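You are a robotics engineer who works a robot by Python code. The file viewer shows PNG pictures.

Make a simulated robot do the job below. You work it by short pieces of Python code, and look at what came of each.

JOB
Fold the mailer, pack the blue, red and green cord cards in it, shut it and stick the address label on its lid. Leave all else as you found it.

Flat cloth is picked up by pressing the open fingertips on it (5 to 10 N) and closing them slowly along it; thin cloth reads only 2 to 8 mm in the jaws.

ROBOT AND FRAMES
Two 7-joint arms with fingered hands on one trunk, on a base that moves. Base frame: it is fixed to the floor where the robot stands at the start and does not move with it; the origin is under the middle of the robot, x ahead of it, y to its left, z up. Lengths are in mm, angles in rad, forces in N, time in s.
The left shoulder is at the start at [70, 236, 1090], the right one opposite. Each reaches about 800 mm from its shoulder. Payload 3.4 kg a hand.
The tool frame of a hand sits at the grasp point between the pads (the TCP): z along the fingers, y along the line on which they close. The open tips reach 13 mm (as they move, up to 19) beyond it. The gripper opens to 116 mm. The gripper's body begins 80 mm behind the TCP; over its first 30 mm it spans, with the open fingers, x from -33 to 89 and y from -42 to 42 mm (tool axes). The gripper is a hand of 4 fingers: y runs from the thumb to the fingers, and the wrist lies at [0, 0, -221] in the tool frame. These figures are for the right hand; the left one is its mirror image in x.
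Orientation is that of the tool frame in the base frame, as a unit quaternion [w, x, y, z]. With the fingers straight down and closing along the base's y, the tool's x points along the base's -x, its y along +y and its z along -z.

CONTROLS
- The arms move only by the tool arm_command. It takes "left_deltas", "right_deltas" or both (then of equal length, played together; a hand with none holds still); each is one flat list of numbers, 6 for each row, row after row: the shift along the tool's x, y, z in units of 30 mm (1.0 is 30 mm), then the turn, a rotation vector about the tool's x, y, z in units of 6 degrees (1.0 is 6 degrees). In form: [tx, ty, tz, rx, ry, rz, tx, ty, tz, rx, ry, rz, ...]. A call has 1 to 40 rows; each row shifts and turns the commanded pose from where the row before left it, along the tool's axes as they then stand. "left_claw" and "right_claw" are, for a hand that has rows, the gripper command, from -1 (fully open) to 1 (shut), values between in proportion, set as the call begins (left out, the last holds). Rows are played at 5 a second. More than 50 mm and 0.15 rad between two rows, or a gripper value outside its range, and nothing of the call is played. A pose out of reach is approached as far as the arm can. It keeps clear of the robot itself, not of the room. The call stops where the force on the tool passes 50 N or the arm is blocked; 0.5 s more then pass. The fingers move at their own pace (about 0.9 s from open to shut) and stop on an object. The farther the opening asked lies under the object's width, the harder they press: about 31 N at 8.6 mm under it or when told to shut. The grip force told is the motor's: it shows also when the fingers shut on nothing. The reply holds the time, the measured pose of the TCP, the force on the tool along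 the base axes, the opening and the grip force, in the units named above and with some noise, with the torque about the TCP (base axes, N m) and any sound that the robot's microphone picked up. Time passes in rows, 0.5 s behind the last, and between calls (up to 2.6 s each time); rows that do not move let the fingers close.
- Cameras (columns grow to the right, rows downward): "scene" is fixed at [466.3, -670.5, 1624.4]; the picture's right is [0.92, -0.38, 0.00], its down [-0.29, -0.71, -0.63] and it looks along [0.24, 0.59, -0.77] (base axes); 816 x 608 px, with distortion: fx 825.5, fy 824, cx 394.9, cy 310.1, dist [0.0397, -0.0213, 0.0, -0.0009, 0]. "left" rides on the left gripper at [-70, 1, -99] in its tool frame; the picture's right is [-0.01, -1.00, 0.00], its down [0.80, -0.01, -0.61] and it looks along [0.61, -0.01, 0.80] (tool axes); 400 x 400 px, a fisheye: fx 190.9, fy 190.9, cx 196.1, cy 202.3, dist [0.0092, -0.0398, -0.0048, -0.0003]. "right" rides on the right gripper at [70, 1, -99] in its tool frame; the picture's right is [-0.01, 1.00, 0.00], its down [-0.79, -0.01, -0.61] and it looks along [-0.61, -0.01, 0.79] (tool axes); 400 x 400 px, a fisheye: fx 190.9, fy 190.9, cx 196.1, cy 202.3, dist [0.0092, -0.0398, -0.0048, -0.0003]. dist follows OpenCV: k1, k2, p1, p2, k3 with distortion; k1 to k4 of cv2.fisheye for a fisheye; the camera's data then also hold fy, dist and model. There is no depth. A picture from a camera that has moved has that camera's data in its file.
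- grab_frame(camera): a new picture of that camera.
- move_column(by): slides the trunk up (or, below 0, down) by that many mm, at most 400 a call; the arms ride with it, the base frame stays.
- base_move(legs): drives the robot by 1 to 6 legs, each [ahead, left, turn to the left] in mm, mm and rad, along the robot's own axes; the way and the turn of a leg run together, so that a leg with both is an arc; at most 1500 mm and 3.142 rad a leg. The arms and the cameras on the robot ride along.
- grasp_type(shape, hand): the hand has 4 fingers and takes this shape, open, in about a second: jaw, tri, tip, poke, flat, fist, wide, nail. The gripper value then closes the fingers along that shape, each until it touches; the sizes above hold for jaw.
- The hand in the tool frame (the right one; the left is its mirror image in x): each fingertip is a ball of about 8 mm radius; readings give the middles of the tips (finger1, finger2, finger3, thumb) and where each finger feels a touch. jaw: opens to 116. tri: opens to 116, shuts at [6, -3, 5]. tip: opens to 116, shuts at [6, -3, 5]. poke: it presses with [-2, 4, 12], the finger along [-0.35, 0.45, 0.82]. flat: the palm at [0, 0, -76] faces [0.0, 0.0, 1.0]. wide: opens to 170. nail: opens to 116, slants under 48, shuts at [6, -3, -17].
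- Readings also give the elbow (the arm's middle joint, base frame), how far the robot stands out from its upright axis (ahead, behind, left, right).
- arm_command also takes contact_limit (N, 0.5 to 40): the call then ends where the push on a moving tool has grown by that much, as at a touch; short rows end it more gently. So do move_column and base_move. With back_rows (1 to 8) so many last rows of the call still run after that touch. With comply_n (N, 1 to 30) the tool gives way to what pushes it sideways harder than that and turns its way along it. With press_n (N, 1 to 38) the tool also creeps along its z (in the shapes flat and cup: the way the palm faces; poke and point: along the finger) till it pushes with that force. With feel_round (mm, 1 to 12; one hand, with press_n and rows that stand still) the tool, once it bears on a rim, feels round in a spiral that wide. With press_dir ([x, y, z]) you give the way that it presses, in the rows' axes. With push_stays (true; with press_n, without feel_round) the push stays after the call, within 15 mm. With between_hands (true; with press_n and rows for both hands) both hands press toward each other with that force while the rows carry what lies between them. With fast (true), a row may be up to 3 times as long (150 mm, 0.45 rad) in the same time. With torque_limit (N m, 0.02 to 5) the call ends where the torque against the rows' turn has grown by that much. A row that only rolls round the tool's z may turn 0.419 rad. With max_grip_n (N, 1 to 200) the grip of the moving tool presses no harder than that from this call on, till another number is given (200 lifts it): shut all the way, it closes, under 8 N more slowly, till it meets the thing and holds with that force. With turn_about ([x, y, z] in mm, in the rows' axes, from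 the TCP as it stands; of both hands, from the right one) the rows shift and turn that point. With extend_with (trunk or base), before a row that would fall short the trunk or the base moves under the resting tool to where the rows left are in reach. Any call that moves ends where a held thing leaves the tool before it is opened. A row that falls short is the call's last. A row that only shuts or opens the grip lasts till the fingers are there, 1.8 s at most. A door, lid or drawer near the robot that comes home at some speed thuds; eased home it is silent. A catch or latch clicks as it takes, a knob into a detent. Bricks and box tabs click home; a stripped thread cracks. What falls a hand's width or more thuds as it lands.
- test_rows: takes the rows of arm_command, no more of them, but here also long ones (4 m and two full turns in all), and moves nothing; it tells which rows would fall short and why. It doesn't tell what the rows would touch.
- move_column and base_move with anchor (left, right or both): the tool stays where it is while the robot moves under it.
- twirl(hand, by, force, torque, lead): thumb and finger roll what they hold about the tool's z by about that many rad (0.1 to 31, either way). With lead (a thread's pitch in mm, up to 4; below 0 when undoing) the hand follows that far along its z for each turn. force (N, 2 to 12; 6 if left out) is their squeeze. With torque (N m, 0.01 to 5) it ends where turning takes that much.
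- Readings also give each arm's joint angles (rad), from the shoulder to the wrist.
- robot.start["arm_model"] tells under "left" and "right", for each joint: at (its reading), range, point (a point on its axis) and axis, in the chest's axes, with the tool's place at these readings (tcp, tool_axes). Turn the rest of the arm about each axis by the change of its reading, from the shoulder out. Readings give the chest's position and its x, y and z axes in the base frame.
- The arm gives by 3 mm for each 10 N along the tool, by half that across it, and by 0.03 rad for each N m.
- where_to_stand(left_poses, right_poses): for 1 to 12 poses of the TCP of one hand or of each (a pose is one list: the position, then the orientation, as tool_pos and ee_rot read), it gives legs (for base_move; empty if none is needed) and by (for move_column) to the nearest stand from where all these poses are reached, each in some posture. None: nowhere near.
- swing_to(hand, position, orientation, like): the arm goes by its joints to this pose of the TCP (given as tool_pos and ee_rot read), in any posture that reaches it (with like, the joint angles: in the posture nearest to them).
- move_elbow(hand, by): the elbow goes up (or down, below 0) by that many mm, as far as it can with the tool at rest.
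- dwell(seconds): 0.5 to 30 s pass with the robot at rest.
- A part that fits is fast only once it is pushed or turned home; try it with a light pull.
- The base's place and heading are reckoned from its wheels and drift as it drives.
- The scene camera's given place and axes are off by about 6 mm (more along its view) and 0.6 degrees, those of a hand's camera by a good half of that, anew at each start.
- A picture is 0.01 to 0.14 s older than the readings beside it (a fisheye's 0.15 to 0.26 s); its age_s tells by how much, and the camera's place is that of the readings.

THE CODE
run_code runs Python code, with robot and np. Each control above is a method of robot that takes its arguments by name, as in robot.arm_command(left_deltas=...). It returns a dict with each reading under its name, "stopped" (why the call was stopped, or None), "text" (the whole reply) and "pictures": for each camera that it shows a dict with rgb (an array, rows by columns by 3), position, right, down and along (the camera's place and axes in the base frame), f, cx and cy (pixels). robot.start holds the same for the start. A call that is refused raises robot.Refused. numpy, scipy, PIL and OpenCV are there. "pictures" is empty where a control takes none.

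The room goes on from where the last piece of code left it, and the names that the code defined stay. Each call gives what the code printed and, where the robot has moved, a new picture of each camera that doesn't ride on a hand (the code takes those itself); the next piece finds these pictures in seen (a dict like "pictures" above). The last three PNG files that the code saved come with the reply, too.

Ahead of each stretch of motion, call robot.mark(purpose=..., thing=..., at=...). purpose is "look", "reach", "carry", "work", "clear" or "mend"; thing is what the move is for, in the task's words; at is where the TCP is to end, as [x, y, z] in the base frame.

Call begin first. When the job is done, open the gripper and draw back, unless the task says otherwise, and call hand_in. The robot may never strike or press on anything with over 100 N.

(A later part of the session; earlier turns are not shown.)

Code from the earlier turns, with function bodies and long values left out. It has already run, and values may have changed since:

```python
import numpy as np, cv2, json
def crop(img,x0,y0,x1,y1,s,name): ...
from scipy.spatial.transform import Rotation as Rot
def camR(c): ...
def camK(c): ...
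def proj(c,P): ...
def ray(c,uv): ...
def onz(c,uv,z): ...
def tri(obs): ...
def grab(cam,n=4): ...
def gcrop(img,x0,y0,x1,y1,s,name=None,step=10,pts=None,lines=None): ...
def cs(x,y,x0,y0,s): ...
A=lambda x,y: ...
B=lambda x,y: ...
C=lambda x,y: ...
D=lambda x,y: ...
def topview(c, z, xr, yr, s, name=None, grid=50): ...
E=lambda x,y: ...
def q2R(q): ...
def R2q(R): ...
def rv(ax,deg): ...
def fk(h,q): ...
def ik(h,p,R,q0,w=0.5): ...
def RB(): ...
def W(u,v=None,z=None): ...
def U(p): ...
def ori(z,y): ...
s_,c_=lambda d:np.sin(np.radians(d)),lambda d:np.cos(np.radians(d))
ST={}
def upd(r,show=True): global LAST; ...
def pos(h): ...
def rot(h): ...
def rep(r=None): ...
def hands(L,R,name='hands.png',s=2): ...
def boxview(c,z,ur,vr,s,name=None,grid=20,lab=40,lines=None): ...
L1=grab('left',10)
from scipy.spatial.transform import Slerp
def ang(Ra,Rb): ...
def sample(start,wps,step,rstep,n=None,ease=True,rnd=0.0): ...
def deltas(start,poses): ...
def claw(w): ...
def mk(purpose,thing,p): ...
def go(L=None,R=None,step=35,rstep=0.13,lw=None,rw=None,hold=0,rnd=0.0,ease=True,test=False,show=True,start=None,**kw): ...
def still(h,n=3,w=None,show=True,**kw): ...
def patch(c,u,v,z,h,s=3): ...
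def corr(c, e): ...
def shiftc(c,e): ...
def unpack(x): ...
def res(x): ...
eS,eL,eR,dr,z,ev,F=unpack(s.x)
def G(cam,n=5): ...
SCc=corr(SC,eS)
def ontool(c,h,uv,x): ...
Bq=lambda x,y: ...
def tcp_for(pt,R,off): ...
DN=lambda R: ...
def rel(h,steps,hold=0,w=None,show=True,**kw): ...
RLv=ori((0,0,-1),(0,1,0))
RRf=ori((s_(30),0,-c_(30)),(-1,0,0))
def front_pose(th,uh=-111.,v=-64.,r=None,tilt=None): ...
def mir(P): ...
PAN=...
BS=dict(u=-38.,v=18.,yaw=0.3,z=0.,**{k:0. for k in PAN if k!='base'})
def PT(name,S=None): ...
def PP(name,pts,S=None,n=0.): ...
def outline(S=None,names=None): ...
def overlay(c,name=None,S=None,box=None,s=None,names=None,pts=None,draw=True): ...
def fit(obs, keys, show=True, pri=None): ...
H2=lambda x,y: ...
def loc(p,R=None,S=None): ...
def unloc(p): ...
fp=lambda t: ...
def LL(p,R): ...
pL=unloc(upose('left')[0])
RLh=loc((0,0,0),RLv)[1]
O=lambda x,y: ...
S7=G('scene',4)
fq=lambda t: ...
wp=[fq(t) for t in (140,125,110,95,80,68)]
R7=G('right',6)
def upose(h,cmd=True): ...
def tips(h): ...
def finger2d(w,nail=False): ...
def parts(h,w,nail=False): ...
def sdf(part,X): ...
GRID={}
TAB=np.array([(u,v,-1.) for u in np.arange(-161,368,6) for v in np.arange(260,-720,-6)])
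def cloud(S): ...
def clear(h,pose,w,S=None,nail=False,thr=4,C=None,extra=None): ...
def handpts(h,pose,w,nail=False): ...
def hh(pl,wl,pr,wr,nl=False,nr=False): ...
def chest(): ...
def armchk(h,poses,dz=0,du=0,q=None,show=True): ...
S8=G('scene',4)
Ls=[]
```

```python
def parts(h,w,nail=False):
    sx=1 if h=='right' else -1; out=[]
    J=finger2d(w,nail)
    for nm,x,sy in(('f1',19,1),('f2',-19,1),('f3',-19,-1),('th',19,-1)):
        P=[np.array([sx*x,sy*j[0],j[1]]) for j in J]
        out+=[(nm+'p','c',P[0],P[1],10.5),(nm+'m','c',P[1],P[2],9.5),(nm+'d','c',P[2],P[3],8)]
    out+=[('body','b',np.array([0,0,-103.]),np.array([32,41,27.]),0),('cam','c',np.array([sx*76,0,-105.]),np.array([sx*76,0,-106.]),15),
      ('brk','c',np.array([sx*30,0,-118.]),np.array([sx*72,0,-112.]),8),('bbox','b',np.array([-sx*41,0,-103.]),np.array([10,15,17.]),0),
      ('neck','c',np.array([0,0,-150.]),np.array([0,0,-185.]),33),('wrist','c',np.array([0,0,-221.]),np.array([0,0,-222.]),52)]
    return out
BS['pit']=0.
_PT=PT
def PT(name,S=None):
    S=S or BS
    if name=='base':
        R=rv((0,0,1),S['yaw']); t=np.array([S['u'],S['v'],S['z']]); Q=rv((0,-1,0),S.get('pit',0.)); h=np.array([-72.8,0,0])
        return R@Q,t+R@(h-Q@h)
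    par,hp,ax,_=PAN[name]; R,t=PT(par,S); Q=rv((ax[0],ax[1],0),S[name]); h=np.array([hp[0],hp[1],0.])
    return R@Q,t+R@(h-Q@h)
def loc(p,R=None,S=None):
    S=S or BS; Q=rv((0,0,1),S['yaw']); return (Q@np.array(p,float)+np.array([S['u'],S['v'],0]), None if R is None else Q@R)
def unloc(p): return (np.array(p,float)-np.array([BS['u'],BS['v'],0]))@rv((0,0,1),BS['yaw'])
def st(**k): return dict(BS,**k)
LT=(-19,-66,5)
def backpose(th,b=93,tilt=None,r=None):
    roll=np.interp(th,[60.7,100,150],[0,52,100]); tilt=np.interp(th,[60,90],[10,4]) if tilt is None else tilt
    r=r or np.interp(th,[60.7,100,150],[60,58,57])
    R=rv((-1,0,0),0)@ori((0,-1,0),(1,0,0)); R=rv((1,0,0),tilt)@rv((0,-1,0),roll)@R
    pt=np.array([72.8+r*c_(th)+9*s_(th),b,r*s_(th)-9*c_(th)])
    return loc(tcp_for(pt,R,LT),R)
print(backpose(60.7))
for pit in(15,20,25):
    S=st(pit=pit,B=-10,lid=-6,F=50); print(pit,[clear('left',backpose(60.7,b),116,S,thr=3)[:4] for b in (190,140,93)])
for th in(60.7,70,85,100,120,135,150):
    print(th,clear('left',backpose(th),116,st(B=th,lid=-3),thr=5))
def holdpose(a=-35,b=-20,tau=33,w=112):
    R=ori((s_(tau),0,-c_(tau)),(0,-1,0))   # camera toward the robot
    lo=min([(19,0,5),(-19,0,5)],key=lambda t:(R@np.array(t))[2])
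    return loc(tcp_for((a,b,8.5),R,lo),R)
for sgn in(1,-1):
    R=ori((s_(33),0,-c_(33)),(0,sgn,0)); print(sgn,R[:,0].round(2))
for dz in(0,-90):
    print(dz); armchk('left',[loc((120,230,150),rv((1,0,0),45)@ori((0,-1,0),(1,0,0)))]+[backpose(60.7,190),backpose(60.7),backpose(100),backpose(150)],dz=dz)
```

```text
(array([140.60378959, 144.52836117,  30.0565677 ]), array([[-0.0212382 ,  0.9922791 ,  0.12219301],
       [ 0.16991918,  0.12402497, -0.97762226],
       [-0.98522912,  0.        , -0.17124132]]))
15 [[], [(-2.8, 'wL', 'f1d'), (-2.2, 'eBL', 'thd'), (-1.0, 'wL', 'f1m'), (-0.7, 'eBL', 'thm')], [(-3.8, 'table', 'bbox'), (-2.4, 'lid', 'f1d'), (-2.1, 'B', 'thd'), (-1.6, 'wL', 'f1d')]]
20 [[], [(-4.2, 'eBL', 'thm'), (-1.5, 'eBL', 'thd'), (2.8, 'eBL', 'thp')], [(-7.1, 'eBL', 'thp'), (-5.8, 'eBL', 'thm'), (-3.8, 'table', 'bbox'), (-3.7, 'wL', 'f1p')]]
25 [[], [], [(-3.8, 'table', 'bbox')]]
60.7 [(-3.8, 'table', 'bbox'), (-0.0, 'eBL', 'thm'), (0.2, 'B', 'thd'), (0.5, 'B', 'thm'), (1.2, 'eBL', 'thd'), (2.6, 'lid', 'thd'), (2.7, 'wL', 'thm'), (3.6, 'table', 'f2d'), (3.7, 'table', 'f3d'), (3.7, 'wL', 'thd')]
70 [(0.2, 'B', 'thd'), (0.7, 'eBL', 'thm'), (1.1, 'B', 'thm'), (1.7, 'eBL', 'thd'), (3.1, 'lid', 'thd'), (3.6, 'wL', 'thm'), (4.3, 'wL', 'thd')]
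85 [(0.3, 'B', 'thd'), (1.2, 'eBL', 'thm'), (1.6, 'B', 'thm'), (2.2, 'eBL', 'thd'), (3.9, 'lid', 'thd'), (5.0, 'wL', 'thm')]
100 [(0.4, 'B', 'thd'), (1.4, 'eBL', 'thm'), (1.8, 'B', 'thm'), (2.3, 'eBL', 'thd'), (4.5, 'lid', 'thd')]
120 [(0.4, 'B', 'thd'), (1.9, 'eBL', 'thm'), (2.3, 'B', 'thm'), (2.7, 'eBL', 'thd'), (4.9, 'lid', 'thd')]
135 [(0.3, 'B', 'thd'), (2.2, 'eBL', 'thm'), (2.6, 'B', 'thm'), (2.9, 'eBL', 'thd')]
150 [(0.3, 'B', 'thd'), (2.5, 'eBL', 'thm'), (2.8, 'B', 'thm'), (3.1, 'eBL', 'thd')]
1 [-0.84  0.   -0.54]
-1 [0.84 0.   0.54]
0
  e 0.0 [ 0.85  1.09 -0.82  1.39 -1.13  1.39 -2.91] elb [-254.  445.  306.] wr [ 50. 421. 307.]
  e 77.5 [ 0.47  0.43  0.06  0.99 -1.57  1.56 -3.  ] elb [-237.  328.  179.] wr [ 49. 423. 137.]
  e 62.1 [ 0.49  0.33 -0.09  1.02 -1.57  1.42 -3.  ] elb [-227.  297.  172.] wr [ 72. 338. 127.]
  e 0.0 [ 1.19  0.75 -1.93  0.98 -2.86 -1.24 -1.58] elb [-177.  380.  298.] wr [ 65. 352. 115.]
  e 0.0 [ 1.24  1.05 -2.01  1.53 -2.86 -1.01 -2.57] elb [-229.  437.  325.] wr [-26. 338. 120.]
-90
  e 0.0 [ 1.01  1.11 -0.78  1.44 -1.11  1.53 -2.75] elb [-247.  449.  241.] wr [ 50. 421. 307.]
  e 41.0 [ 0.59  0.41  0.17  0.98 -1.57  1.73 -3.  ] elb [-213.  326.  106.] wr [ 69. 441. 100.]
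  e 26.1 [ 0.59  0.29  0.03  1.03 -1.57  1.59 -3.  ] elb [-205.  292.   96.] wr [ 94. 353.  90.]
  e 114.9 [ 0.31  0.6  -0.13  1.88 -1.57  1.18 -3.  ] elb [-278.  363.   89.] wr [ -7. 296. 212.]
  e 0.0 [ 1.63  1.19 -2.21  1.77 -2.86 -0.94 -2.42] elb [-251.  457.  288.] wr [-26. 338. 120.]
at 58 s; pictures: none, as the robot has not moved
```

```python
BS0=dict(BS); BS.update(u=-48.,v=68.,yaw=0.)
LT=(19,66,5)
def backpose(th,b=93,tilt=None,r=None,dz=0):
    roll=np.interp(th,[60.7,100,150],[0,52,100]); tilt=np.interp(th,[60,90],[7,3]) if tilt is None else tilt
    r=r or np.interp(th,[60.7,100,150],[60,58,57])
    R=rv((1,0,0),tilt)@rv((0,-1,0),roll)@ori((0,-1,0),(-1,0,0))
    pt=np.array([72.8+r*c_(th)+9*s_(th),b,r*s_(th)-9*c_(th)+dz])
    return loc(tcp_for(pt,R,LT),R)
INS=[backpose(60.7,200,38),backpose(60.7,165,20),backpose(60.7,130,10),backpose(60.7)]
for pit in(20,25):
    S=st(pit=pit,B=-10,lid=-6,F=50); print(pit,[clear('left',p,116,S,thr=4)[:4] for p in INS])
for th in(60.7,70,85,100,120,135,150):
    print(th,clear('left',backpose(th),116,st(B=th,lid=-3),thr=2))
def holdpose(a=-35,b=-20,tau=33,z=8.5):
    R=ori((s_(tau),0,-c_(tau)),(0,1,0))   # camera toward the robot
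    return loc(tcp_for((a,b,z),R,(19,0,5)),R)
for a,tau in((-35,33),(-35,28),(-30,33)):
  print(a,tau,[(th,[x for x in clear('right',holdpose(a,-20,tau),114,st(B=th),thr=3) if x[1] not in('base','table')][:3]) for th in(110,120,130)])
Rm=Slerp([0,1],Rot.from_matrix([RLv,INS[0][1]]))
path=[loc((38,50,13),RLv),loc((40,75,110),RLv),loc((120,200,150),Rm(.6).as_matrix())]+INS+[backpose(t) for t in(80,100,125,150)]
for dz in(0,-60):
    print(dz); armchk('left',path,dz=dz)
armchk('right',[loc((-90,-60,120),ori((.4,0,-.9),(-.7,.7,0))),holdpose()])
print(hh(backpose(130),116,holdpose(),114))
print([U(onz(SCc,uv,0)).round() for uv in[(0,373),(105,332)]], U(onz(corr(L1,eL),(100,266),0)))
BS=BS0
```

```text
20 [[], [(-2.5, 'eBL', 'f2d'), (-1.5, 'eBL', 'f2m')], [(-5.0, 'eBL', 'f2m'), (-2.0, 'eBL', 'f2p'), (-1.7, 'eBL', 'f2d'), (3.6, 'table', 'f1d')], [(-4.6, 'eBL', 'f2p'), (-3.6, 'eBL', 'f2m'), (-1.4, 'B', 'f2m'), (-0.6, 'eBL', 'f2d')]]
25 [[], [], [(3.6, 'table', 'f1d'), (3.6, 'table', 'thd')], [(3.4, 'table', 'f1d'), (3.4, 'table', 'thd')]]
60.7 [(0.2, 'B', 'f2d'), (0.6, 'eBL', 'f2m'), (1.0, 'B', 'f2m'), (1.6, 'eBL', 'f2d')]
70 [(0.2, 'B', 'f2d'), (0.9, 'eBL', 'f2m'), (1.3, 'B', 'f2m'), (1.9, 'eBL', 'f2d')]
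85 [(0.3, 'B', 'f2d'), (1.2, 'eBL', 'f2m'), (1.7, 'B', 'f2m')]
100 [(0.4, 'B', 'f2d'), (1.3, 'eBL', 'f2m'), (1.8, 'B', 'f2m')]
120 [(0.4, 'B', 'f2d'), (1.7, 'eBL', 'f2m')]
135 [(0.3, 'B', 'f2d')]
150 [(0.3, 'B', 'f2d')]
-35 33 [(110, [(0.4, 'F', 'thp'), (0.5, 'F', 'f1p')]), (120, [(0.4, 'F', 'thp'), (0.5, 'F', 'f1p')]), (130, [(-11.9, 'T', 'wrist'), (-7.6, 'lid', 'bbox'), (0.4, 'F', 'thp')])]
-35 28 [(110, []), (120, []), (130, [(-27.8, 'T', 'wrist'), (-14.9, 'T', 'neck'), (-8.5, 'lid', 'bbox')])]
-30 33 [(110, []), (120, []), (130, [(-16.9, 'T', 'wrist'), (-10.8, 'lid', 'bbox'), (-2.6, 'T', 'neck')])]
0
  e 0.0 [ 1.18  0.72 -1.58  1.79 -1.92  1.38 -0.47] elb [-167.  371.  301.] wr [-10. 118. 234.]
  e 0.0 [ 1.33  0.84 -1.47  1.93 -1.75  1.56 -0.49] elb [-177.  397.  341.] wr [ -8. 143. 331.]
  e 0.0 [ 1.26  0.9  -1.23  1.13 -1.21  1.66 -0.46] elb [-191.  411.  339.] wr [112. 383. 335.]
  e 13.2 [ 1.12  0.52 -1.16  0.2  -1.    1.58 -0.49] elb [-144.  325.  289.] wr [112. 451. 180.]
  e 29.4 [ 1.01  0.49 -1.04  0.2  -0.82  1.62 -0.53] elb [-153.  319.  265.] wr [ 92. 439. 129.]
  e 35.2 [ 0.94  0.43 -0.96  0.2  -0.74  1.63 -0.55] elb [-156.  306.  249.] wr [ 86. 411.  96.]
  e 31.8 [ 0.93  0.37 -0.99  0.2  -0.67  1.6  -0.55] elb [-154.  291.  242.] wr [ 90. 379.  82.]
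  e 12.6 [ 0.95  0.38 -0.96  0.2  -0.65  1.71 -0.96] elb [-151.  293.  248.] wr [ 96. 383.  95.]
  e 0.0 [ 0.76  0.62 -0.85  0.74 -0.62  1.58 -1.26] elb [-200.  354.  229.] wr [ 79. 385. 111.]
  e 0.0 [ 0.53  0.8  -0.72  1.15 -0.61  1.44 -1.6 ] elb [-255.  396.  222.] wr [ 34. 384. 124.]
  e 0.0 [ 0.3   0.89 -0.6   1.37 -0.61  1.37 -2.03] elb [-298.  415.  219.] wr [-13. 384. 116.]
-60
  e 0.0 [ 1.26  0.75 -1.51  1.88 -1.83  1.5  -0.45] elb [-166.  379.  263.] wr [-10. 118. 234.]
  e 0.0 [ 1.42  0.84 -1.38  1.95 -1.64  1.68 -0.48] elb [-173.  397.  301.] wr [ -8. 143. 331.]
  e 0.0 [ 1.36  0.91 -1.2   1.15 -1.19  1.77 -0.38] elb [-189.  413.  299.] wr [112. 383. 335.]
  e 0.6 [ 1.22  0.53 -1.11  0.2  -1.07  1.69 -0.41] elb [-137.  329.  254.] wr [127. 458. 173.]
  e 12.9 [ 1.1   0.5  -0.98  0.2  -0.89  1.72 -0.45] elb [-144.  323.  227.] wr [112. 447. 115.]
  e 16.3 [ 1.03  0.44 -0.92  0.2  -0.77  1.73 -0.46] elb [-146.  310.  210.] wr [107. 419.  80.]
  e 12.0 [ 1.01  0.38 -0.92  0.2  -0.73  1.7  -0.46] elb [-143.  294.  203.] wr [113. 385.  65.]
  e 0.0 [ 0.9   0.53 -0.83  0.56 -0.7   1.65 -0.75] elb [-170.  333.  190.] wr [112. 386.  85.]
  e 0.0 [ 0.7   0.72 -0.69  1.02 -0.67  1.51 -1.06] elb [-219.  379.  174.] wr [ 79. 385. 111.]
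  e 0.0 [ 0.47  0.85 -0.54  1.34 -0.66  1.41 -1.41] elb [-267.  408.  168.] wr [ 34. 384. 124.]
  e 0.0 [ 0.22  0.92 -0.38  1.55 -0.67  1.36 -1.83] elb [-312.  423.  162.] wr [-13. 384. 116.]
  e 0.0 [ 1.01  0.15 -1.5   2.21  0.68 -2.01 -0.49] elb [-136. -272.  245.] wr [-228.    8.  322.]
  e 0.0 [ 0.81  0.09 -1.58  1.82  0.24 -1.72  0.06] elb [-172. -256.  198.] wr [-190.   48.  209.]
(53.5, 'f2d')
[array([-576.,  590., -763.]), array([-322.,  584., -763.])] [-1852.66148012  1151.68487474  -763.3       ]
at 58 s; pictures: none, as the robot has not moved
```

```python
BS0=dict(BS); BS.update(u=-52.,v=68.,yaw=0.)
def backpose(th,b=93,tilt=None,r=None,dz=0,yaw=None):
    roll=np.interp(th,[60.7,100,150],[0,52,100]); tilt=np.interp(th,[60,90],[6,3]) if tilt is None else tilt
    yaw=np.interp(th,[60,110],[5,2]) if yaw is None else yaw
    r=r or np.interp(th,[60.7,100,150],[60,58,57])
    R=rv((0,0,1),yaw)@rv((1,0,0),tilt)@rv((0,-1,0),roll)@ori((0,-1,0),(-1,0,0))
    pt=np.array([72.8+r*c_(th)+9*s_(th),b,r*s_(th)-9*c_(th)+dz])
    return loc(tcp_for(pt,R,LT),R)
INS=[backpose(60.7,200,35),backpose(60.7,165,18),backpose(60.7,130,9),backpose(60.7)]
Rm=Slerp([0,1],Rot.from_matrix([RLv,INS[0][1]]))
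path=[loc((38,50,13),RLv),loc((40,75,110),RLv),loc((120,200,150),Rm(.6).as_matrix())]+INS+[backpose(t) for t in(80,100,125,150)]
for th in(60.7,85,100,150): print(th,clear('left',backpose(th),116,st(B=th,lid=-3),thr=1))
for du,dz in((40,0),(40,-30)):
    print(du,dz); armchk('left',path,dz=dz,du=du)
    armchk('right',[loc(*front_pose(68,uh=-72.8,v=-72)),loc((-140,-72,25),RRf),loc((-90,-60,120),ori((.4,0,-.9),(-.7,.7,0))),holdpose()],dz=dz,du=du)
BS=BS0
```

```text
60.7 [(-0.8, 'eBL', 'f2m'), (-0.2, 'B', 'f2m'), (0.2, 'B', 'f2d'), (0.6, 'eBL', 'f2d')]
85 [(0.1, 'eBL', 'f2m'), (0.3, 'B', 'f2d'), (0.6, 'B', 'f2m')]
100 [(0.4, 'B', 'f2d'), (0.5, 'eBL', 'f2m')]
150 [(0.3, 'B', 'f2d')]
40 0
  e 0.0 [ 1.16  0.79 -1.61  1.97 -1.97  1.39 -0.35] elb [-141.  387.  301.] wr [-14. 118. 234.]
  e 0.0 [ 1.31  0.92 -1.48  2.12 -1.76  1.56 -0.39] elb [-153.  413.  341.] wr [-12. 143. 331.]
  e 0.0 [ 1.22  1.12 -1.26  1.42 -1.1   1.54 -0.38] elb [-197.  446.  345.] wr [103. 392. 330.]
  e 0.0 [ 0.93  0.84 -1.18  0.75 -0.81  1.41 -0.34] elb [-167.  400.  276.] wr [107. 469. 162.]
  e 0.2 [ 0.93  0.53 -1.08  0.21 -0.68  1.68 -0.57] elb [-127.  330.  251.] wr [104. 459. 100.]
  e 4.5 [ 0.88  0.47 -1.03  0.2  -0.59  1.7  -0.6 ] elb [-129.  314.  236.] wr [ 99. 428.  68.]
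  e 0.6 [ 0.86  0.4  -1.01  0.2  -0.57  1.68 -0.6 ] elb [-127.  297.  229.] wr [103. 393.  53.]
  e 0.0 [ 0.68  0.67 -0.9   0.8  -0.55  1.48 -0.87] elb [-178.  366.  221.] wr [ 93. 390.  84.]
  e 0.0 [ 0.52  0.82 -0.77  1.14 -0.55  1.39 -1.23] elb [-218.  399.  223.] wr [ 65. 387. 111.]
  e 0.0 [ 0.31  0.95 -0.64  1.42 -0.54  1.31 -1.63] elb [-261.  425.  229.] wr [ 22. 385. 124.]
  e 0.0 [ 0.06  1.02 -0.5   1.59 -0.54  1.26 -2.09] elb [-301.  437.  234.] wr [-25. 384. 116.]
  e 0.0 [ 0.83  0.24 -1.64  2.18  0.44 -1.89 -1.35] elb [-130. -296.  203.] wr [-207.   -4.  247.]
  e 0.0 [ 0.82  0.09 -1.94  2.22  0.28 -2.01 -1.06] elb [-136. -258.  194.] wr [-303.   -4.  217.]
  e 0.0 [ 1.12  0.08 -1.63  2.28  0.79 -2.01 -0.26] elb [ -84. -253.  268.] wr [-232.    8.  322.]
  e 0.0 [ 0.92  0.06 -1.75  1.9   0.34 -1.78  0.27] elb [-115. -246.  217.] wr [-194.   48.  209.]
40 -30
  e 0.0 [ 1.2   0.81 -1.57  2.02 -1.92  1.45 -0.34] elb [-140.  391.  282.] wr [-14. 118. 234.]
  e 0.0 [ 1.36  0.92 -1.43  2.13 -1.69  1.62 -0.38] elb [-152.  414.  321.] wr [-12. 143. 331.]
  e 0.0 [ 1.27  1.12 -1.25  1.43 -1.09  1.6  -0.33] elb [-197.  447.  324.] wr [103. 392. 330.]
  e 0.0 [ 0.97  0.93 -1.19  0.88 -0.79  1.4  -0.26] elb [-177.  415.  260.] wr [107. 469. 162.]
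  e 0.0 [ 0.87  0.75 -1.09  0.64 -0.61  1.54 -0.42] elb [-161.  381.  228.] wr [105. 459. 100.]
  e 0.0 [ 0.82  0.65 -1.04  0.56 -0.53  1.57 -0.47] elb [-154.  358.  209.] wr [104. 429.  64.]
  e 0.0 [ 0.77  0.63 -1.02  0.67 -0.49  1.49 -0.46] elb [-160.  354.  199.] wr [104. 393.  52.]
  e 0.0 [ 0.68  0.77 -0.92  0.97 -0.5   1.41 -0.8 ] elb [-188.  386.  203.] wr [ 93. 390.  84.]
  e 0.0 [ 0.54  0.9  -0.79  1.25 -0.5   1.34 -1.18] elb [-223.  414.  208.] wr [ 65. 387. 111.]
  e 0.0 [ 0.33  1.03 -0.66  1.51 -0.48  1.27 -1.59] elb [-264.  437.  217.] wr [ 22. 385. 124.]
  e 0.0 [ 0.08  1.12 -0.51  1.68 -0.46  1.21 -2.07] elb [-301.  451.  227.] wr [-25. 384. 116.]
  e 0.0 [ 0.87  0.21 -1.58  2.23  0.51 -1.97 -1.34] elb [-122. -289.  181.] wr [-207.   -4.  247.]
  e 0.0 [ 1.05 -0.   -1.97  2.28  0.54 -2.01 -0.87] elb [-100. -232.  212.] wr [-303.   -4.  217.]
  e 0.0 [ 1.24  0.06 -1.57  2.3   0.95 -2.01 -0.2 ] elb [ -71. -245.  270.] wr [-232.    8.  322.]
  e 0.0 [ 1.04  0.04 -1.75  1.96  0.47 -1.81  0.33] elb [ -97. -241.  215.] wr [-194.   48.  209.]
at 58 s; pictures: none, as the robot has not moved
```

```python
def armchk(h,poses,dz=0,du=0,dv=0,dy=0,q=None,show=True):
    cp,cR=chest(); cp=cp+RB()@np.array([du,dv,dz]); cR=rv((0,0,1),dy)@cR; q=np.array(ST[h+'_joint angles'] if q is None else q)
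    for p,R in poses:
        q,e=ik(h,cR.T@(W(p)-cp),cR.T@RB()@R,q); J=fk(h,q)[2]@cR.T+cp
        if show: print('  e',round(e,1),q.round(2),'elb',U(J[3]).round(),'wr',U(J[5]).round())
    return q
print(U(chest()[0]))
BS0=dict(BS); BS.update(u=-50.,v=68.,yaw=0.)
RP=ori((s_(18),0,-c_(18)),(-1,0,0))
for k in (dict(dv=45,dy=-12,du=5),):
    print(k); armchk('left',path,**k)
    armchk('right',[loc(*front_pose(68,uh=-72.8,v=-72)),loc((-140,-72,8),RP),loc((-90,-60,120),ori((.4,0,-.9),(-.7,.7,0))),holdpose()],**k)
BS=BS0
```

```text
[-440.00313082  -26.78036325  387.1       ]
{'dv': 45, 'dy': -12, 'du': 5}
  e 0.0 [ 1.14  0.91 -1.58  1.99 -1.96  1.36 -0.25] elb [-112.  397.  307.] wr [-14. 118. 234.]
  e 0.0 [ 1.29  1.05 -1.45  2.14 -1.75  1.54 -0.29] elb [-125.  426.  346.] wr [-12. 143. 331.]
  e 0.0 [ 1.22  1.36 -1.33  1.54 -1.02  1.42 -0.33] elb [-188.  477.  364.] wr [103. 392. 330.]
  e 0.0 [ 0.86  1.13 -1.29  0.98 -0.56  1.23 -0.34] elb [-164.  446.  300.] wr [107. 469. 162.]
  e 0.0 [ 0.74  0.94 -1.18  0.73 -0.35  1.4  -0.52] elb [-151.  411.  259.] wr [105. 459. 100.]
  e 0.0 [ 0.71  0.8  -1.13  0.62 -0.28  1.47 -0.58] elb [-143.  384.  237.] wr [104. 429.  64.]
  e 0.0 [ 0.68  0.77 -1.12  0.68 -0.25  1.41 -0.59] elb [-144.  376.  229.] wr [104. 393.  52.]
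  e 0.0 [ 0.59  0.92 -1.01  0.99 -0.25  1.31 -0.96] elb [-167.  413.  242.] wr [ 93. 390.  84.]
  e 0.0 [ 0.45  1.07 -0.9   1.28 -0.24  1.22 -1.39] elb [-195.  446.  259.] wr [ 65. 387. 111.]
  e 0.0 [ 0.25  1.22 -0.8   1.53 -0.17  1.13 -1.87] elb [-224.  472.  281.] wr [ 22. 385. 123.]
  e 0.0 [ 0.04  1.32 -0.73  1.69 -0.08  1.07 -2.43] elb [-244.  487.  301.] wr [-25. 384. 116.]
  e 0.0 [ 0.93  0.25 -1.62  2.11  0.53 -1.72 -1.57] elb [-212. -308.  223.] wr [-205.   -4.  247.]
  e 0.0 [ 0.82  0.26 -1.74  2.18  0.46 -1.74 -1.47] elb [-233. -307.  200.] wr [-258.   -4.  219.]
  e 0.0 [ 0.88  0.14 -1.45  2.24  0.55 -2.01 -0.77] elb [-208. -277.  216.] wr [-230.    8.  322.]
  e 0.0 [ 0.67  0.07 -1.52  1.84  0.11 -1.67 -0.2 ] elb [-246. -250.  173.] wr [-192.   48.  209.]
at 58 s; pictures: none, as the robot has not moved
```

```python
def ride(h,S1):
    p,R=upose(h,False); Q0=rv((0,0,1),BS['yaw']); return loc(unloc(p),Q0.T@R,S1)
S1=st(u=-51.,v=69.,yaw=-0.3)
mk('work','mailer (slide toward the table end)',ride('left',S1)[0])
r=go(L=[ride('left',S1)],R=[ride('right',S1)],step=8,rstep=0.03,start={h:upose(h,False) for h in('left','right')},hold=2)
BS.update(S1)
mk('reach','mailer back wall',U(pos('left')))
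r=upd(robot.base_move(legs=[[0,45,-0.21]],anchor='both'))
print(r['robot x, y, heading'],r['left_joint angles'],r['right_joint angles'])
L8=G('left'); R8=G('right'); S8=G('scene')
overlay(R8,'a.png'); overlay(L8,'b.png'); overlay(S8,'c.png')
```

```text
t 61.0 stopped: None
  left U [-16.7 112.2  12.5] z [-0.   -0.01 -1.  ] y [ 0.01  1.   -0.01] F [ 2.2 -4.3 20.1] w 113.2 g 0.0 elb [-165.  372.  301.]
  right U [-115.3   -2.2   29.9] z [ 0.44 -0.01 -0.9 ] y [-0.9   0.01 -0.44] F [ 0.  -0.5 -0.1] w 42.5 g 0.0 elb [-160. -300.  209.]
  | left_mean force: [3.17, -5.53, 20.02]
  | left_touch: [[-18.4, 64.4, 9.6], [18.5, 65.7, 10.1], [19.0, -63.3, 11.0], [-18.5, -64.0, 10.3]]
  | right_mean force: [-0.13, 0.21, -0.19]
  | left joints allow a turn about the tool's z of: [2.618, -4.014]
  | right joints allow a turn about the tool's z of: [3.84, -2.443]
t 64.3 stopped: None
  left U [-15.7 113.8  12.7] z [-0.  0. -1.] y [0.01 1.   0.  ] F [ 1.8 -3.  23.1] w 110.1 g 1.0 elb [-113.  394.  307.]
  right U [-114.4   -2.6   29.2] z [ 0.45 -0.01 -0.9 ] y [-0.9   0.01 -0.45] F [-0.2  0.8 -1.4] w 42.5 g 0.1 elb [-215. -301.  219.]
  | left_touch: [[-18.5, 68.0, 10.7], [18.1, 66.7, 11.1], [18.5, -63.5, 11.1], [-18.8, -63.2, 11.6]]
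[241.8, 229.1, -0.067] [1.131, 0.908, -1.576, 2.0, -1.967, 1.37, -0.246] [0.913, 0.23, -1.682, 2.079, 0.421, -1.703, -1.531]
at 64 s; pictures: scene, a.png, b.png, c.png
```

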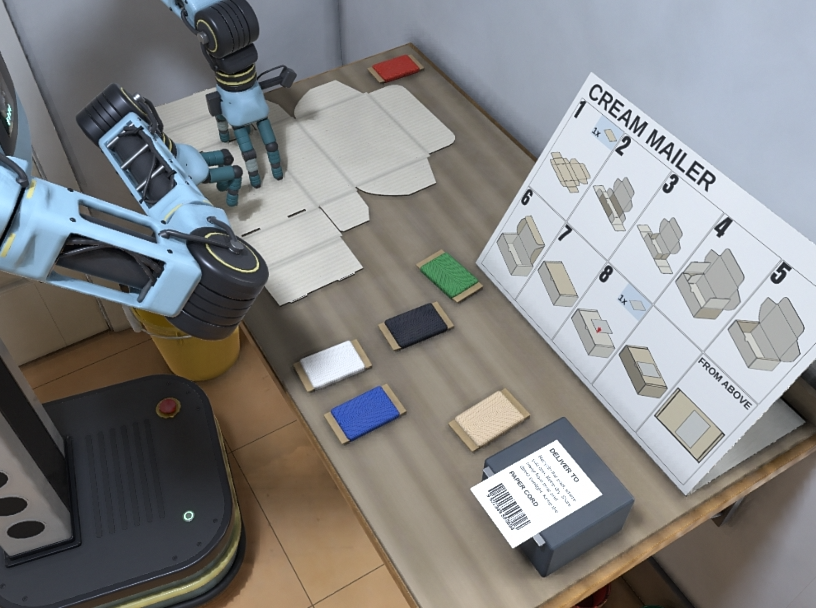

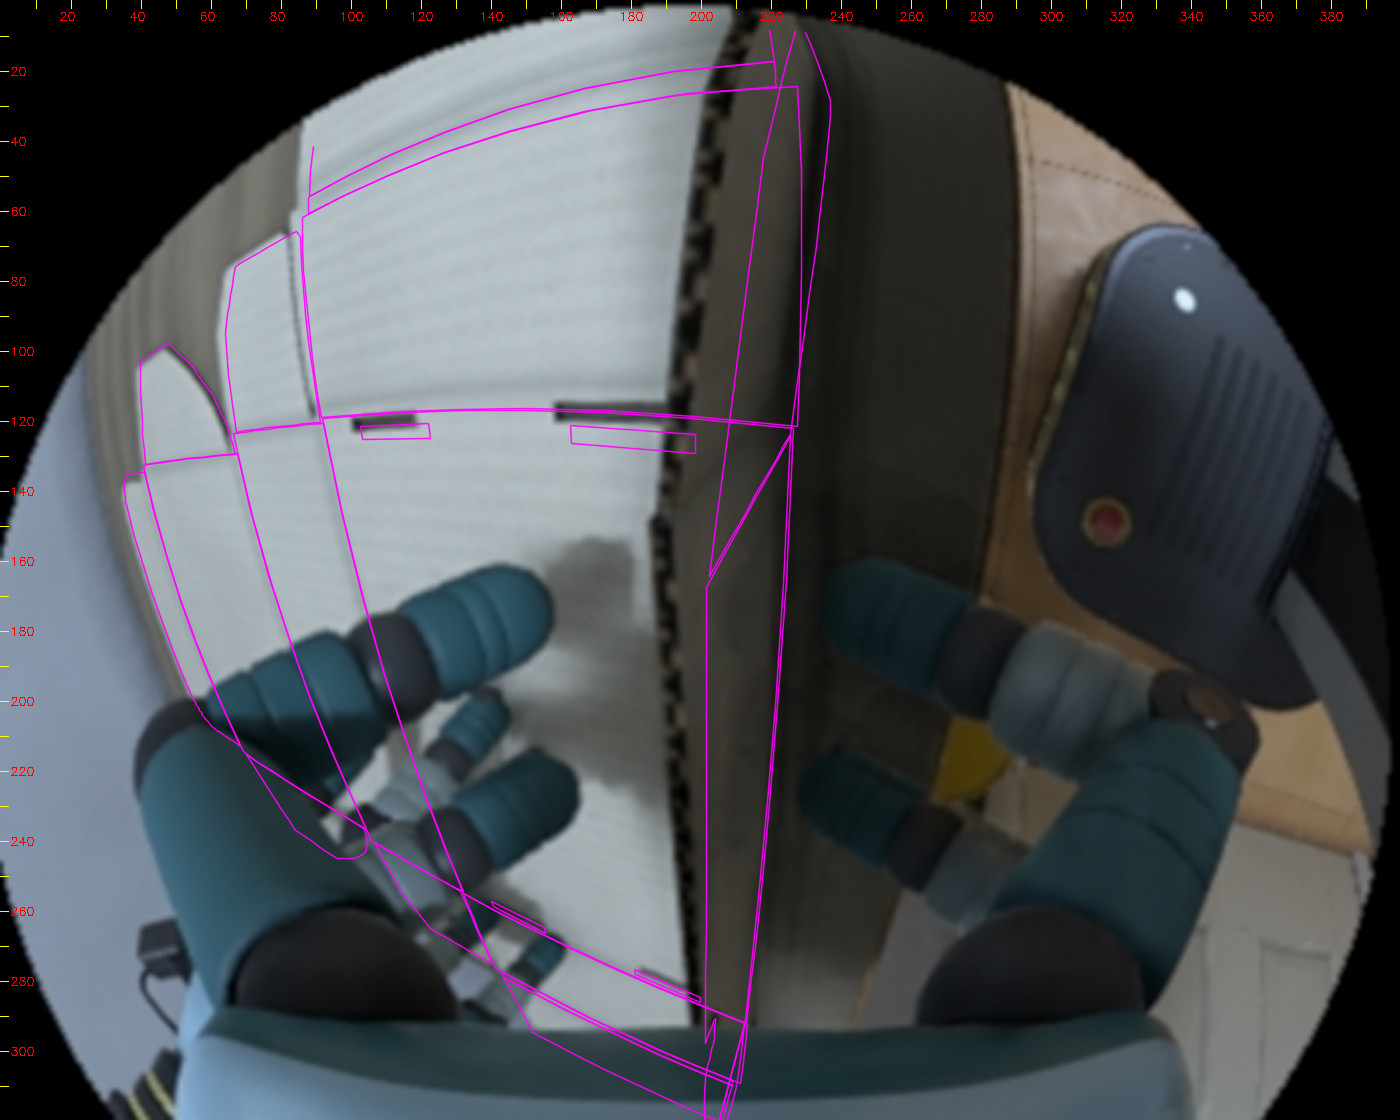

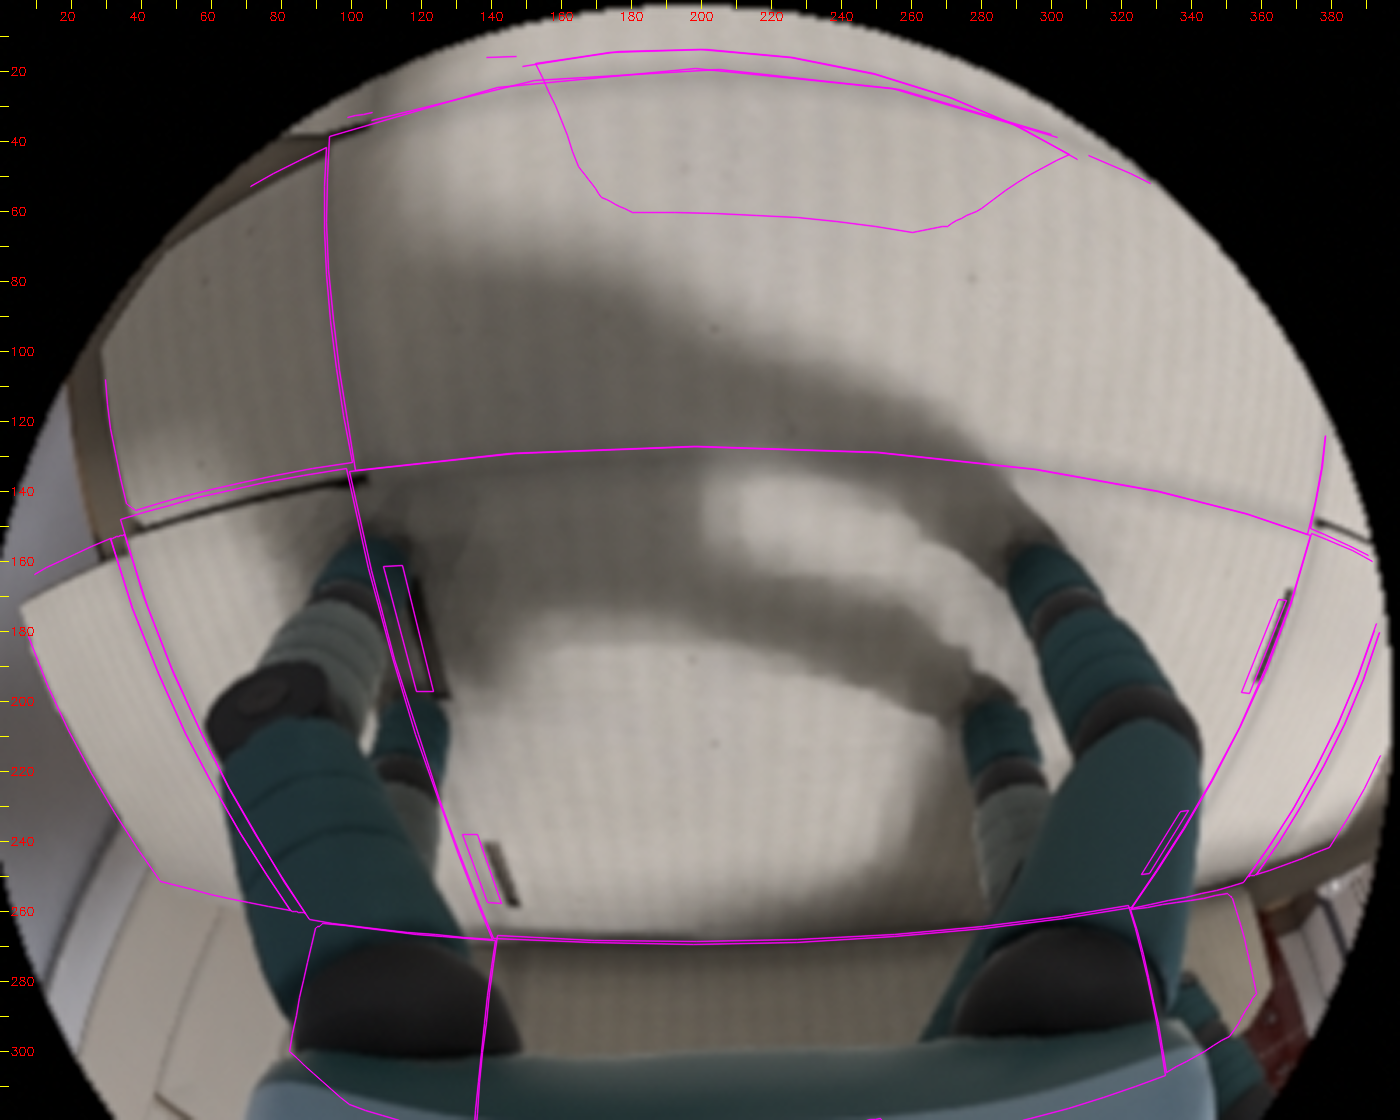

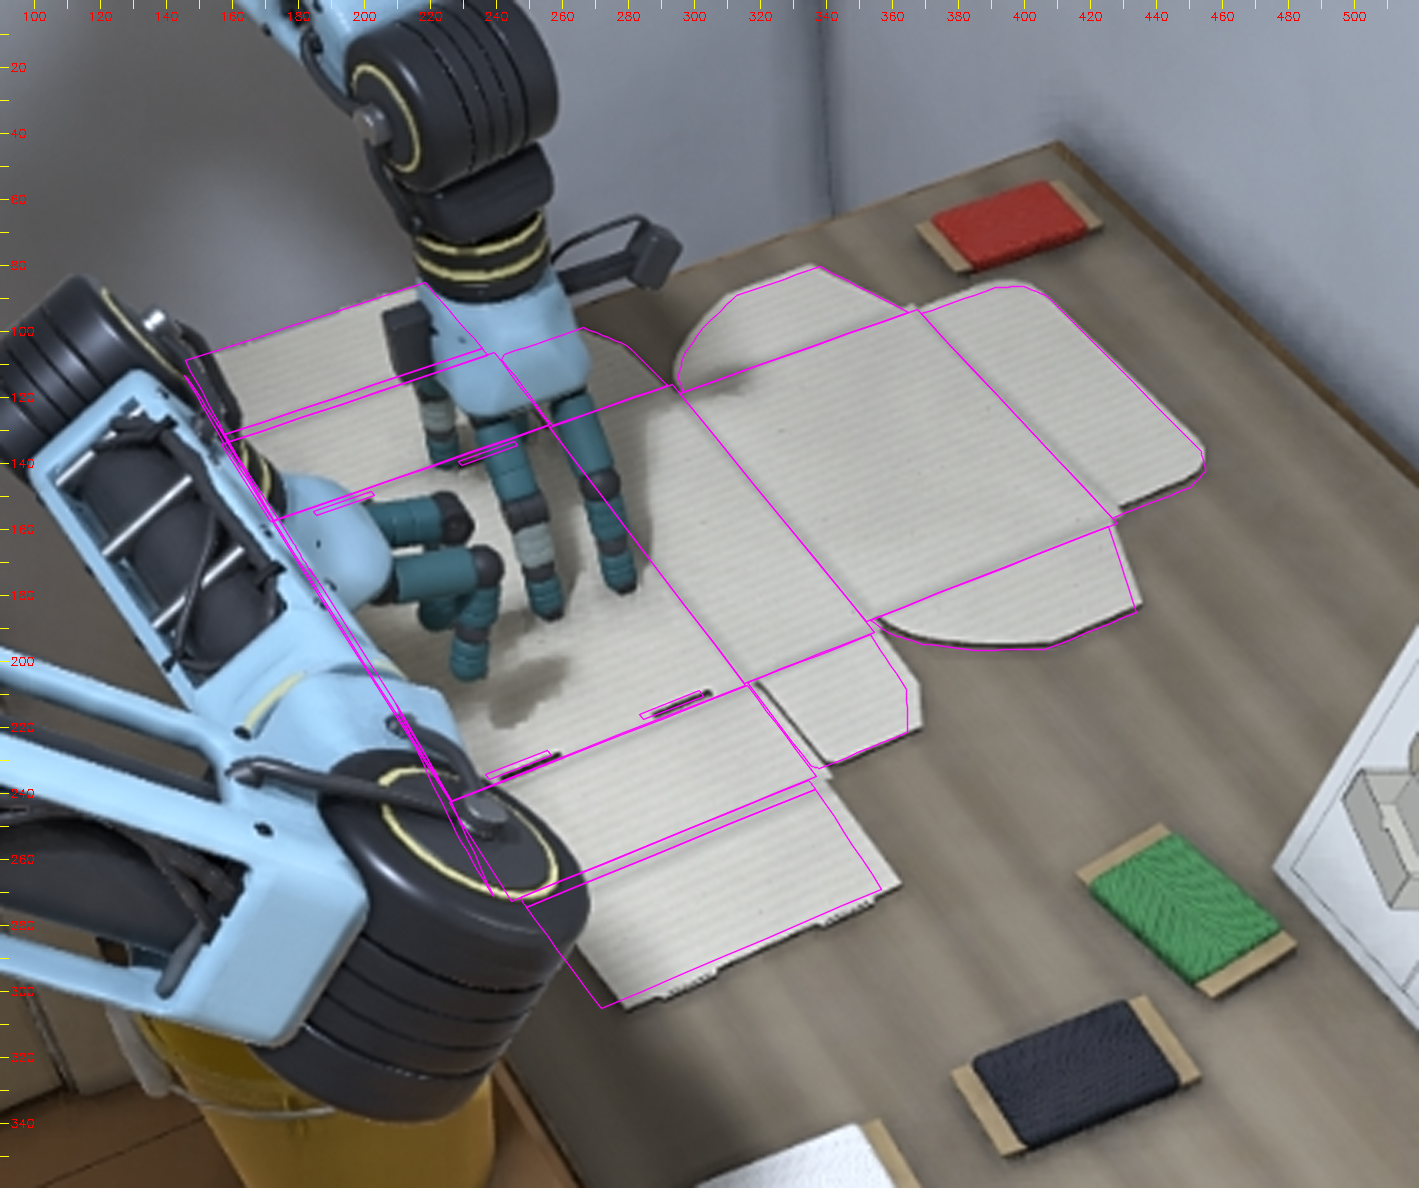

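```python
_proj=proj
def overlay(c,name=None,S=None,box=None,s=None,names=None,pts=None,draw=True):
    fish=c['model']=='fisheye'
    box=box or ((0,0,400,320) if fish else (90,0,520,360)); s=s or (3.5 if fish else 3.3); Ls=None
    if draw:
        Ls=[]
        for P in outline(S,names):
            Pw=W(P); q=proj(c,Pw); d=Pw-c['position']; ok=(d@c['along'])/np.linalg.norm(d,axis=1)>0.47
            Ls+=[q[i:i+2] for i in range(len(q)-1) if ok[i] and ok[i+1]]
    return gcrop(c['rgb'],*box,s,name,lines=Ls,pts=None if pts is None else proj(c,W(np.array(pts))))
OS=lambda x,y:cs(x,y,90,0,3.3)
fit([(S8,OS(682,703),'base',(37.8,-104.8)),(S8,OS(531,765),'base',(-37.8,-104.8)),(S8,OS(901,884),'iR',(66,-253.5)),(S8,OS(626,1008),'iR',(-66,-253.5)),(S8,OS(816,264),'wL',(253,159.5)),(S8,OS(1141,602),'wR',(253,-159.5))],['u','v','yaw'])
fit([(L8,O(367,479),'base',(73,109)),(L8,O(1316,521),'base',(73,-109)),(L8,O(1274,637),'base',(37.8,-104.8)),(L8,O(503,874),'base',(-37.8,104.8)),(R8,O(385,422),'base',(37.8,-104.8)),(R8,O(555,413),'base',(-23,-104.8)),(R8,O(316,417),'base',(73,-109)),(R8,O(655,519),'F',(-139.7,-108.5)),(L8,O(20,607),'iL',(66,253.5))],['u','v','yaw','F','oL'])
```

```text
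{'u': -48.5, 'v': 66.3, 'yaw': 1.1} [0.5 0.5 0.7 0.9 0.8 1.3]
{'u': -50.4, 'v': 64.9, 'yaw': 1.4, 'F': 79.5, 'oL': 0.3} [0.7 0.6 0.4 0.6 0.4 0.3 0.3 0.3 0.6]
at 64 s; pictures: none, as the robot has not moved
```

```python
BS['oL']=0.
def play(L=None,R=None,lw=None,rw=None,hold=0,test=False,show=True,start=None,**kw):
    H={h:list(w) for h,w in(('left',L),('right',R)) if w is not None}; n=max(len(w) for w in H.values()); a={}
    for h,w in H.items():
        w+=[w[-1]]*(n-len(w)); a[h+'_deltas']=deltas(start[h] if start and h in start else upose(h),w)+[0.]*6*hold
    if test:
        r=robot.test_rows(**a); print(n,'rows:',r['text'].split('\n')[0:3]); return r
    if lw is not None: a['left_claw']=claw(lw)
    if rw is not None: a['right_claw']=claw(rw)
    return upd(robot.arm_command(**a,**kw),show)
def seq(h,wps,step=35,rstep=0.13,start=None,**k): return sample(start or upose(h),wps,step,rstep,**k)[0]
def pull(th):
    tilt=np.interp(th,[25,79],[18,24]); r=np.interp(th,[25,79],[49,56]); R=ori((s_(tilt),0,-c_(tilt)),(-1,0,0))
    pt=np.array([-72.8,-66,0.])+r*np.array([-c_(th),0,s_(th)])+9*np.array([s_(th),0,c_(th)])
    return loc(tcp_for(pt,R,(0,-29,-17)),R)
_bp=backpose
INS=[backpose(60.7,205,35),backpose(60.7,168,18),backpose(60.7,132,9),backpose(60.7,96)]
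print(clear('left',INS[-1],116,st(pit=25,B=-10,lid=-6),thr=8))
print([clear('right',pull(t),43,st(F=t),nail=True,thr=2) for t in(79,60,45,25)])
Rm=Slerp([0,1],Rot.from_matrix([upose('left')[1],INS[0][1]]))
Lp=[(upose('left',False)[0]+(0,2,70),upose('left')[1]),(loc((50,90,135))[0],Rm(.15).as_matrix()),(loc((125,190,160))[0],Rm(.65).as_matrix()),(INS[0][0]+(0,10,45),Rm(.95).as_matrix())]
Ls=seq('left',Lp,step=22,rstep=0.14,rnd=1)
S=st(pit=27,B=-10,lid=-6,F=50)
print([clear('left',p,116,S,thr=6)[:1] for p in Ls[4:]])
R1_=seq('right',[pull(t) for t in(79,70,60,50,44)],step=10)
R2_=sample(pull(44),[pull(t) for t in(35,25)],4,0.1)[0]
play(Ls,R1_+R2_,test=True)
mk('work','mailer (lever its rear up by the front wall)',pull(25)[0])
r=play(R=R1_)
r=play(Ls,R2_,lw=116,hold=2,start=dict(right=pull(44)))
L8=G('left'); R8=G('right'); S8=G('scene'); BS.update(pit=25,B=-10,lid=-6,F=50)
overlay(R8,'a.png'); overlay(L8,'b.png'); overlay(S8,'c.png')
```

```text
[(3.2, 'table', 'thd'), (3.5, 'table', 'f1d'), (3.7, 'table', 'thm'), (4.0, 'table', 'f1m'), (5.4, 'table', 'thp'), (5.5, 'table', 'f1p'), (6.6, 'table', 'body')]
[[(0.7, 'F', 'thd'), (0.8, 'F', 'f3d')], [(0.7, 'F', 'thd'), (0.8, 'F', 'f3d')], [(0.6, 'F', 'thd'), (0.7, 'F', 'f3d')], [(0.6, 'F', 'thd'), (0.7, 'F', 'f3d')]]
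[[], [], [], [], [], [], [], [], [], [], [], [], [], [], [], []]
20 rows: ['every row is in reach', 'left fingertips at the last pose, as now bent (base frame): [[690.0, 584.0, 829.0], [693.0, 561.0, 860.0], [817.0, 582.0, 865.0], [814.0, 606.0, 835.0]]', 'right fingertips at the last pose, as now bent (base frame): [[466.0, 217.0, 773.0], [460.0, 254.0, 773.0], [511.0, 263.0, 790.0], [517.0, 225.0, 790.0]]']
t 66.5 stopped: None
  left U [-14.8 114.5  13.5] z [-0. -0. -1.] y [ 0.02  1.   -0.  ] F [-1.1 -0.6  3.8] w 110.2 g 0.8 elb [-112.  397.  304.]
  right U [-175.2   -3.5   16.9] z [ 0.34  0.   -0.94] y [-0.94 -0.02 -0.34] F [1.2 0.9 0.3] w 43.6 g 0.1 elb [-228. -309.  203.]
  | left_touch: [[-19.5, 63.2, 11.9], [19.1, 62.5, 11.9], [19.0, -63.9, 12.2], [-19.5, -64.0, 12.4]]
  | right_touch: [-, -, [-18.7, -21.0, -11.1], [19.7, -20.9, -11.6]]
  | right joints allow a turn about the tool's z of: [4.014, -2.269]
t 72.1 stopped: None
  left U [114.9 305.9  80.7] z [ 0.05 -0.8  -0.6 ] y [-1.   -0.03 -0.04] F [-0.2  0.5  0. ] w 115.6 g 0.0 elb [-180.  466.  331.]
  right U [-184.3   -4.2    3.9] z [ 0.31  0.01 -0.95] y [-0.95 -0.02 -0.31] F [1.1 1.  0.3] w 42.2 g 0.1 elb [-230. -312.  200.]
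  | left_mean force: [0.12, 0.28, -0.06]
  | right_mean force: [0.24, 0.26, 2.07]
  | right_touch: [-, -, [-18.5, -24.8, -6.4], [17.5, -23.8, -9.3]]
  | left joints allow a turn about the tool's z of: [2.793, -3.316]
  | right joints allow a turn about the tool's z of: [4.363, -2.269]
at 72 s; pictures: scene, a.png, b.png, c.png
```

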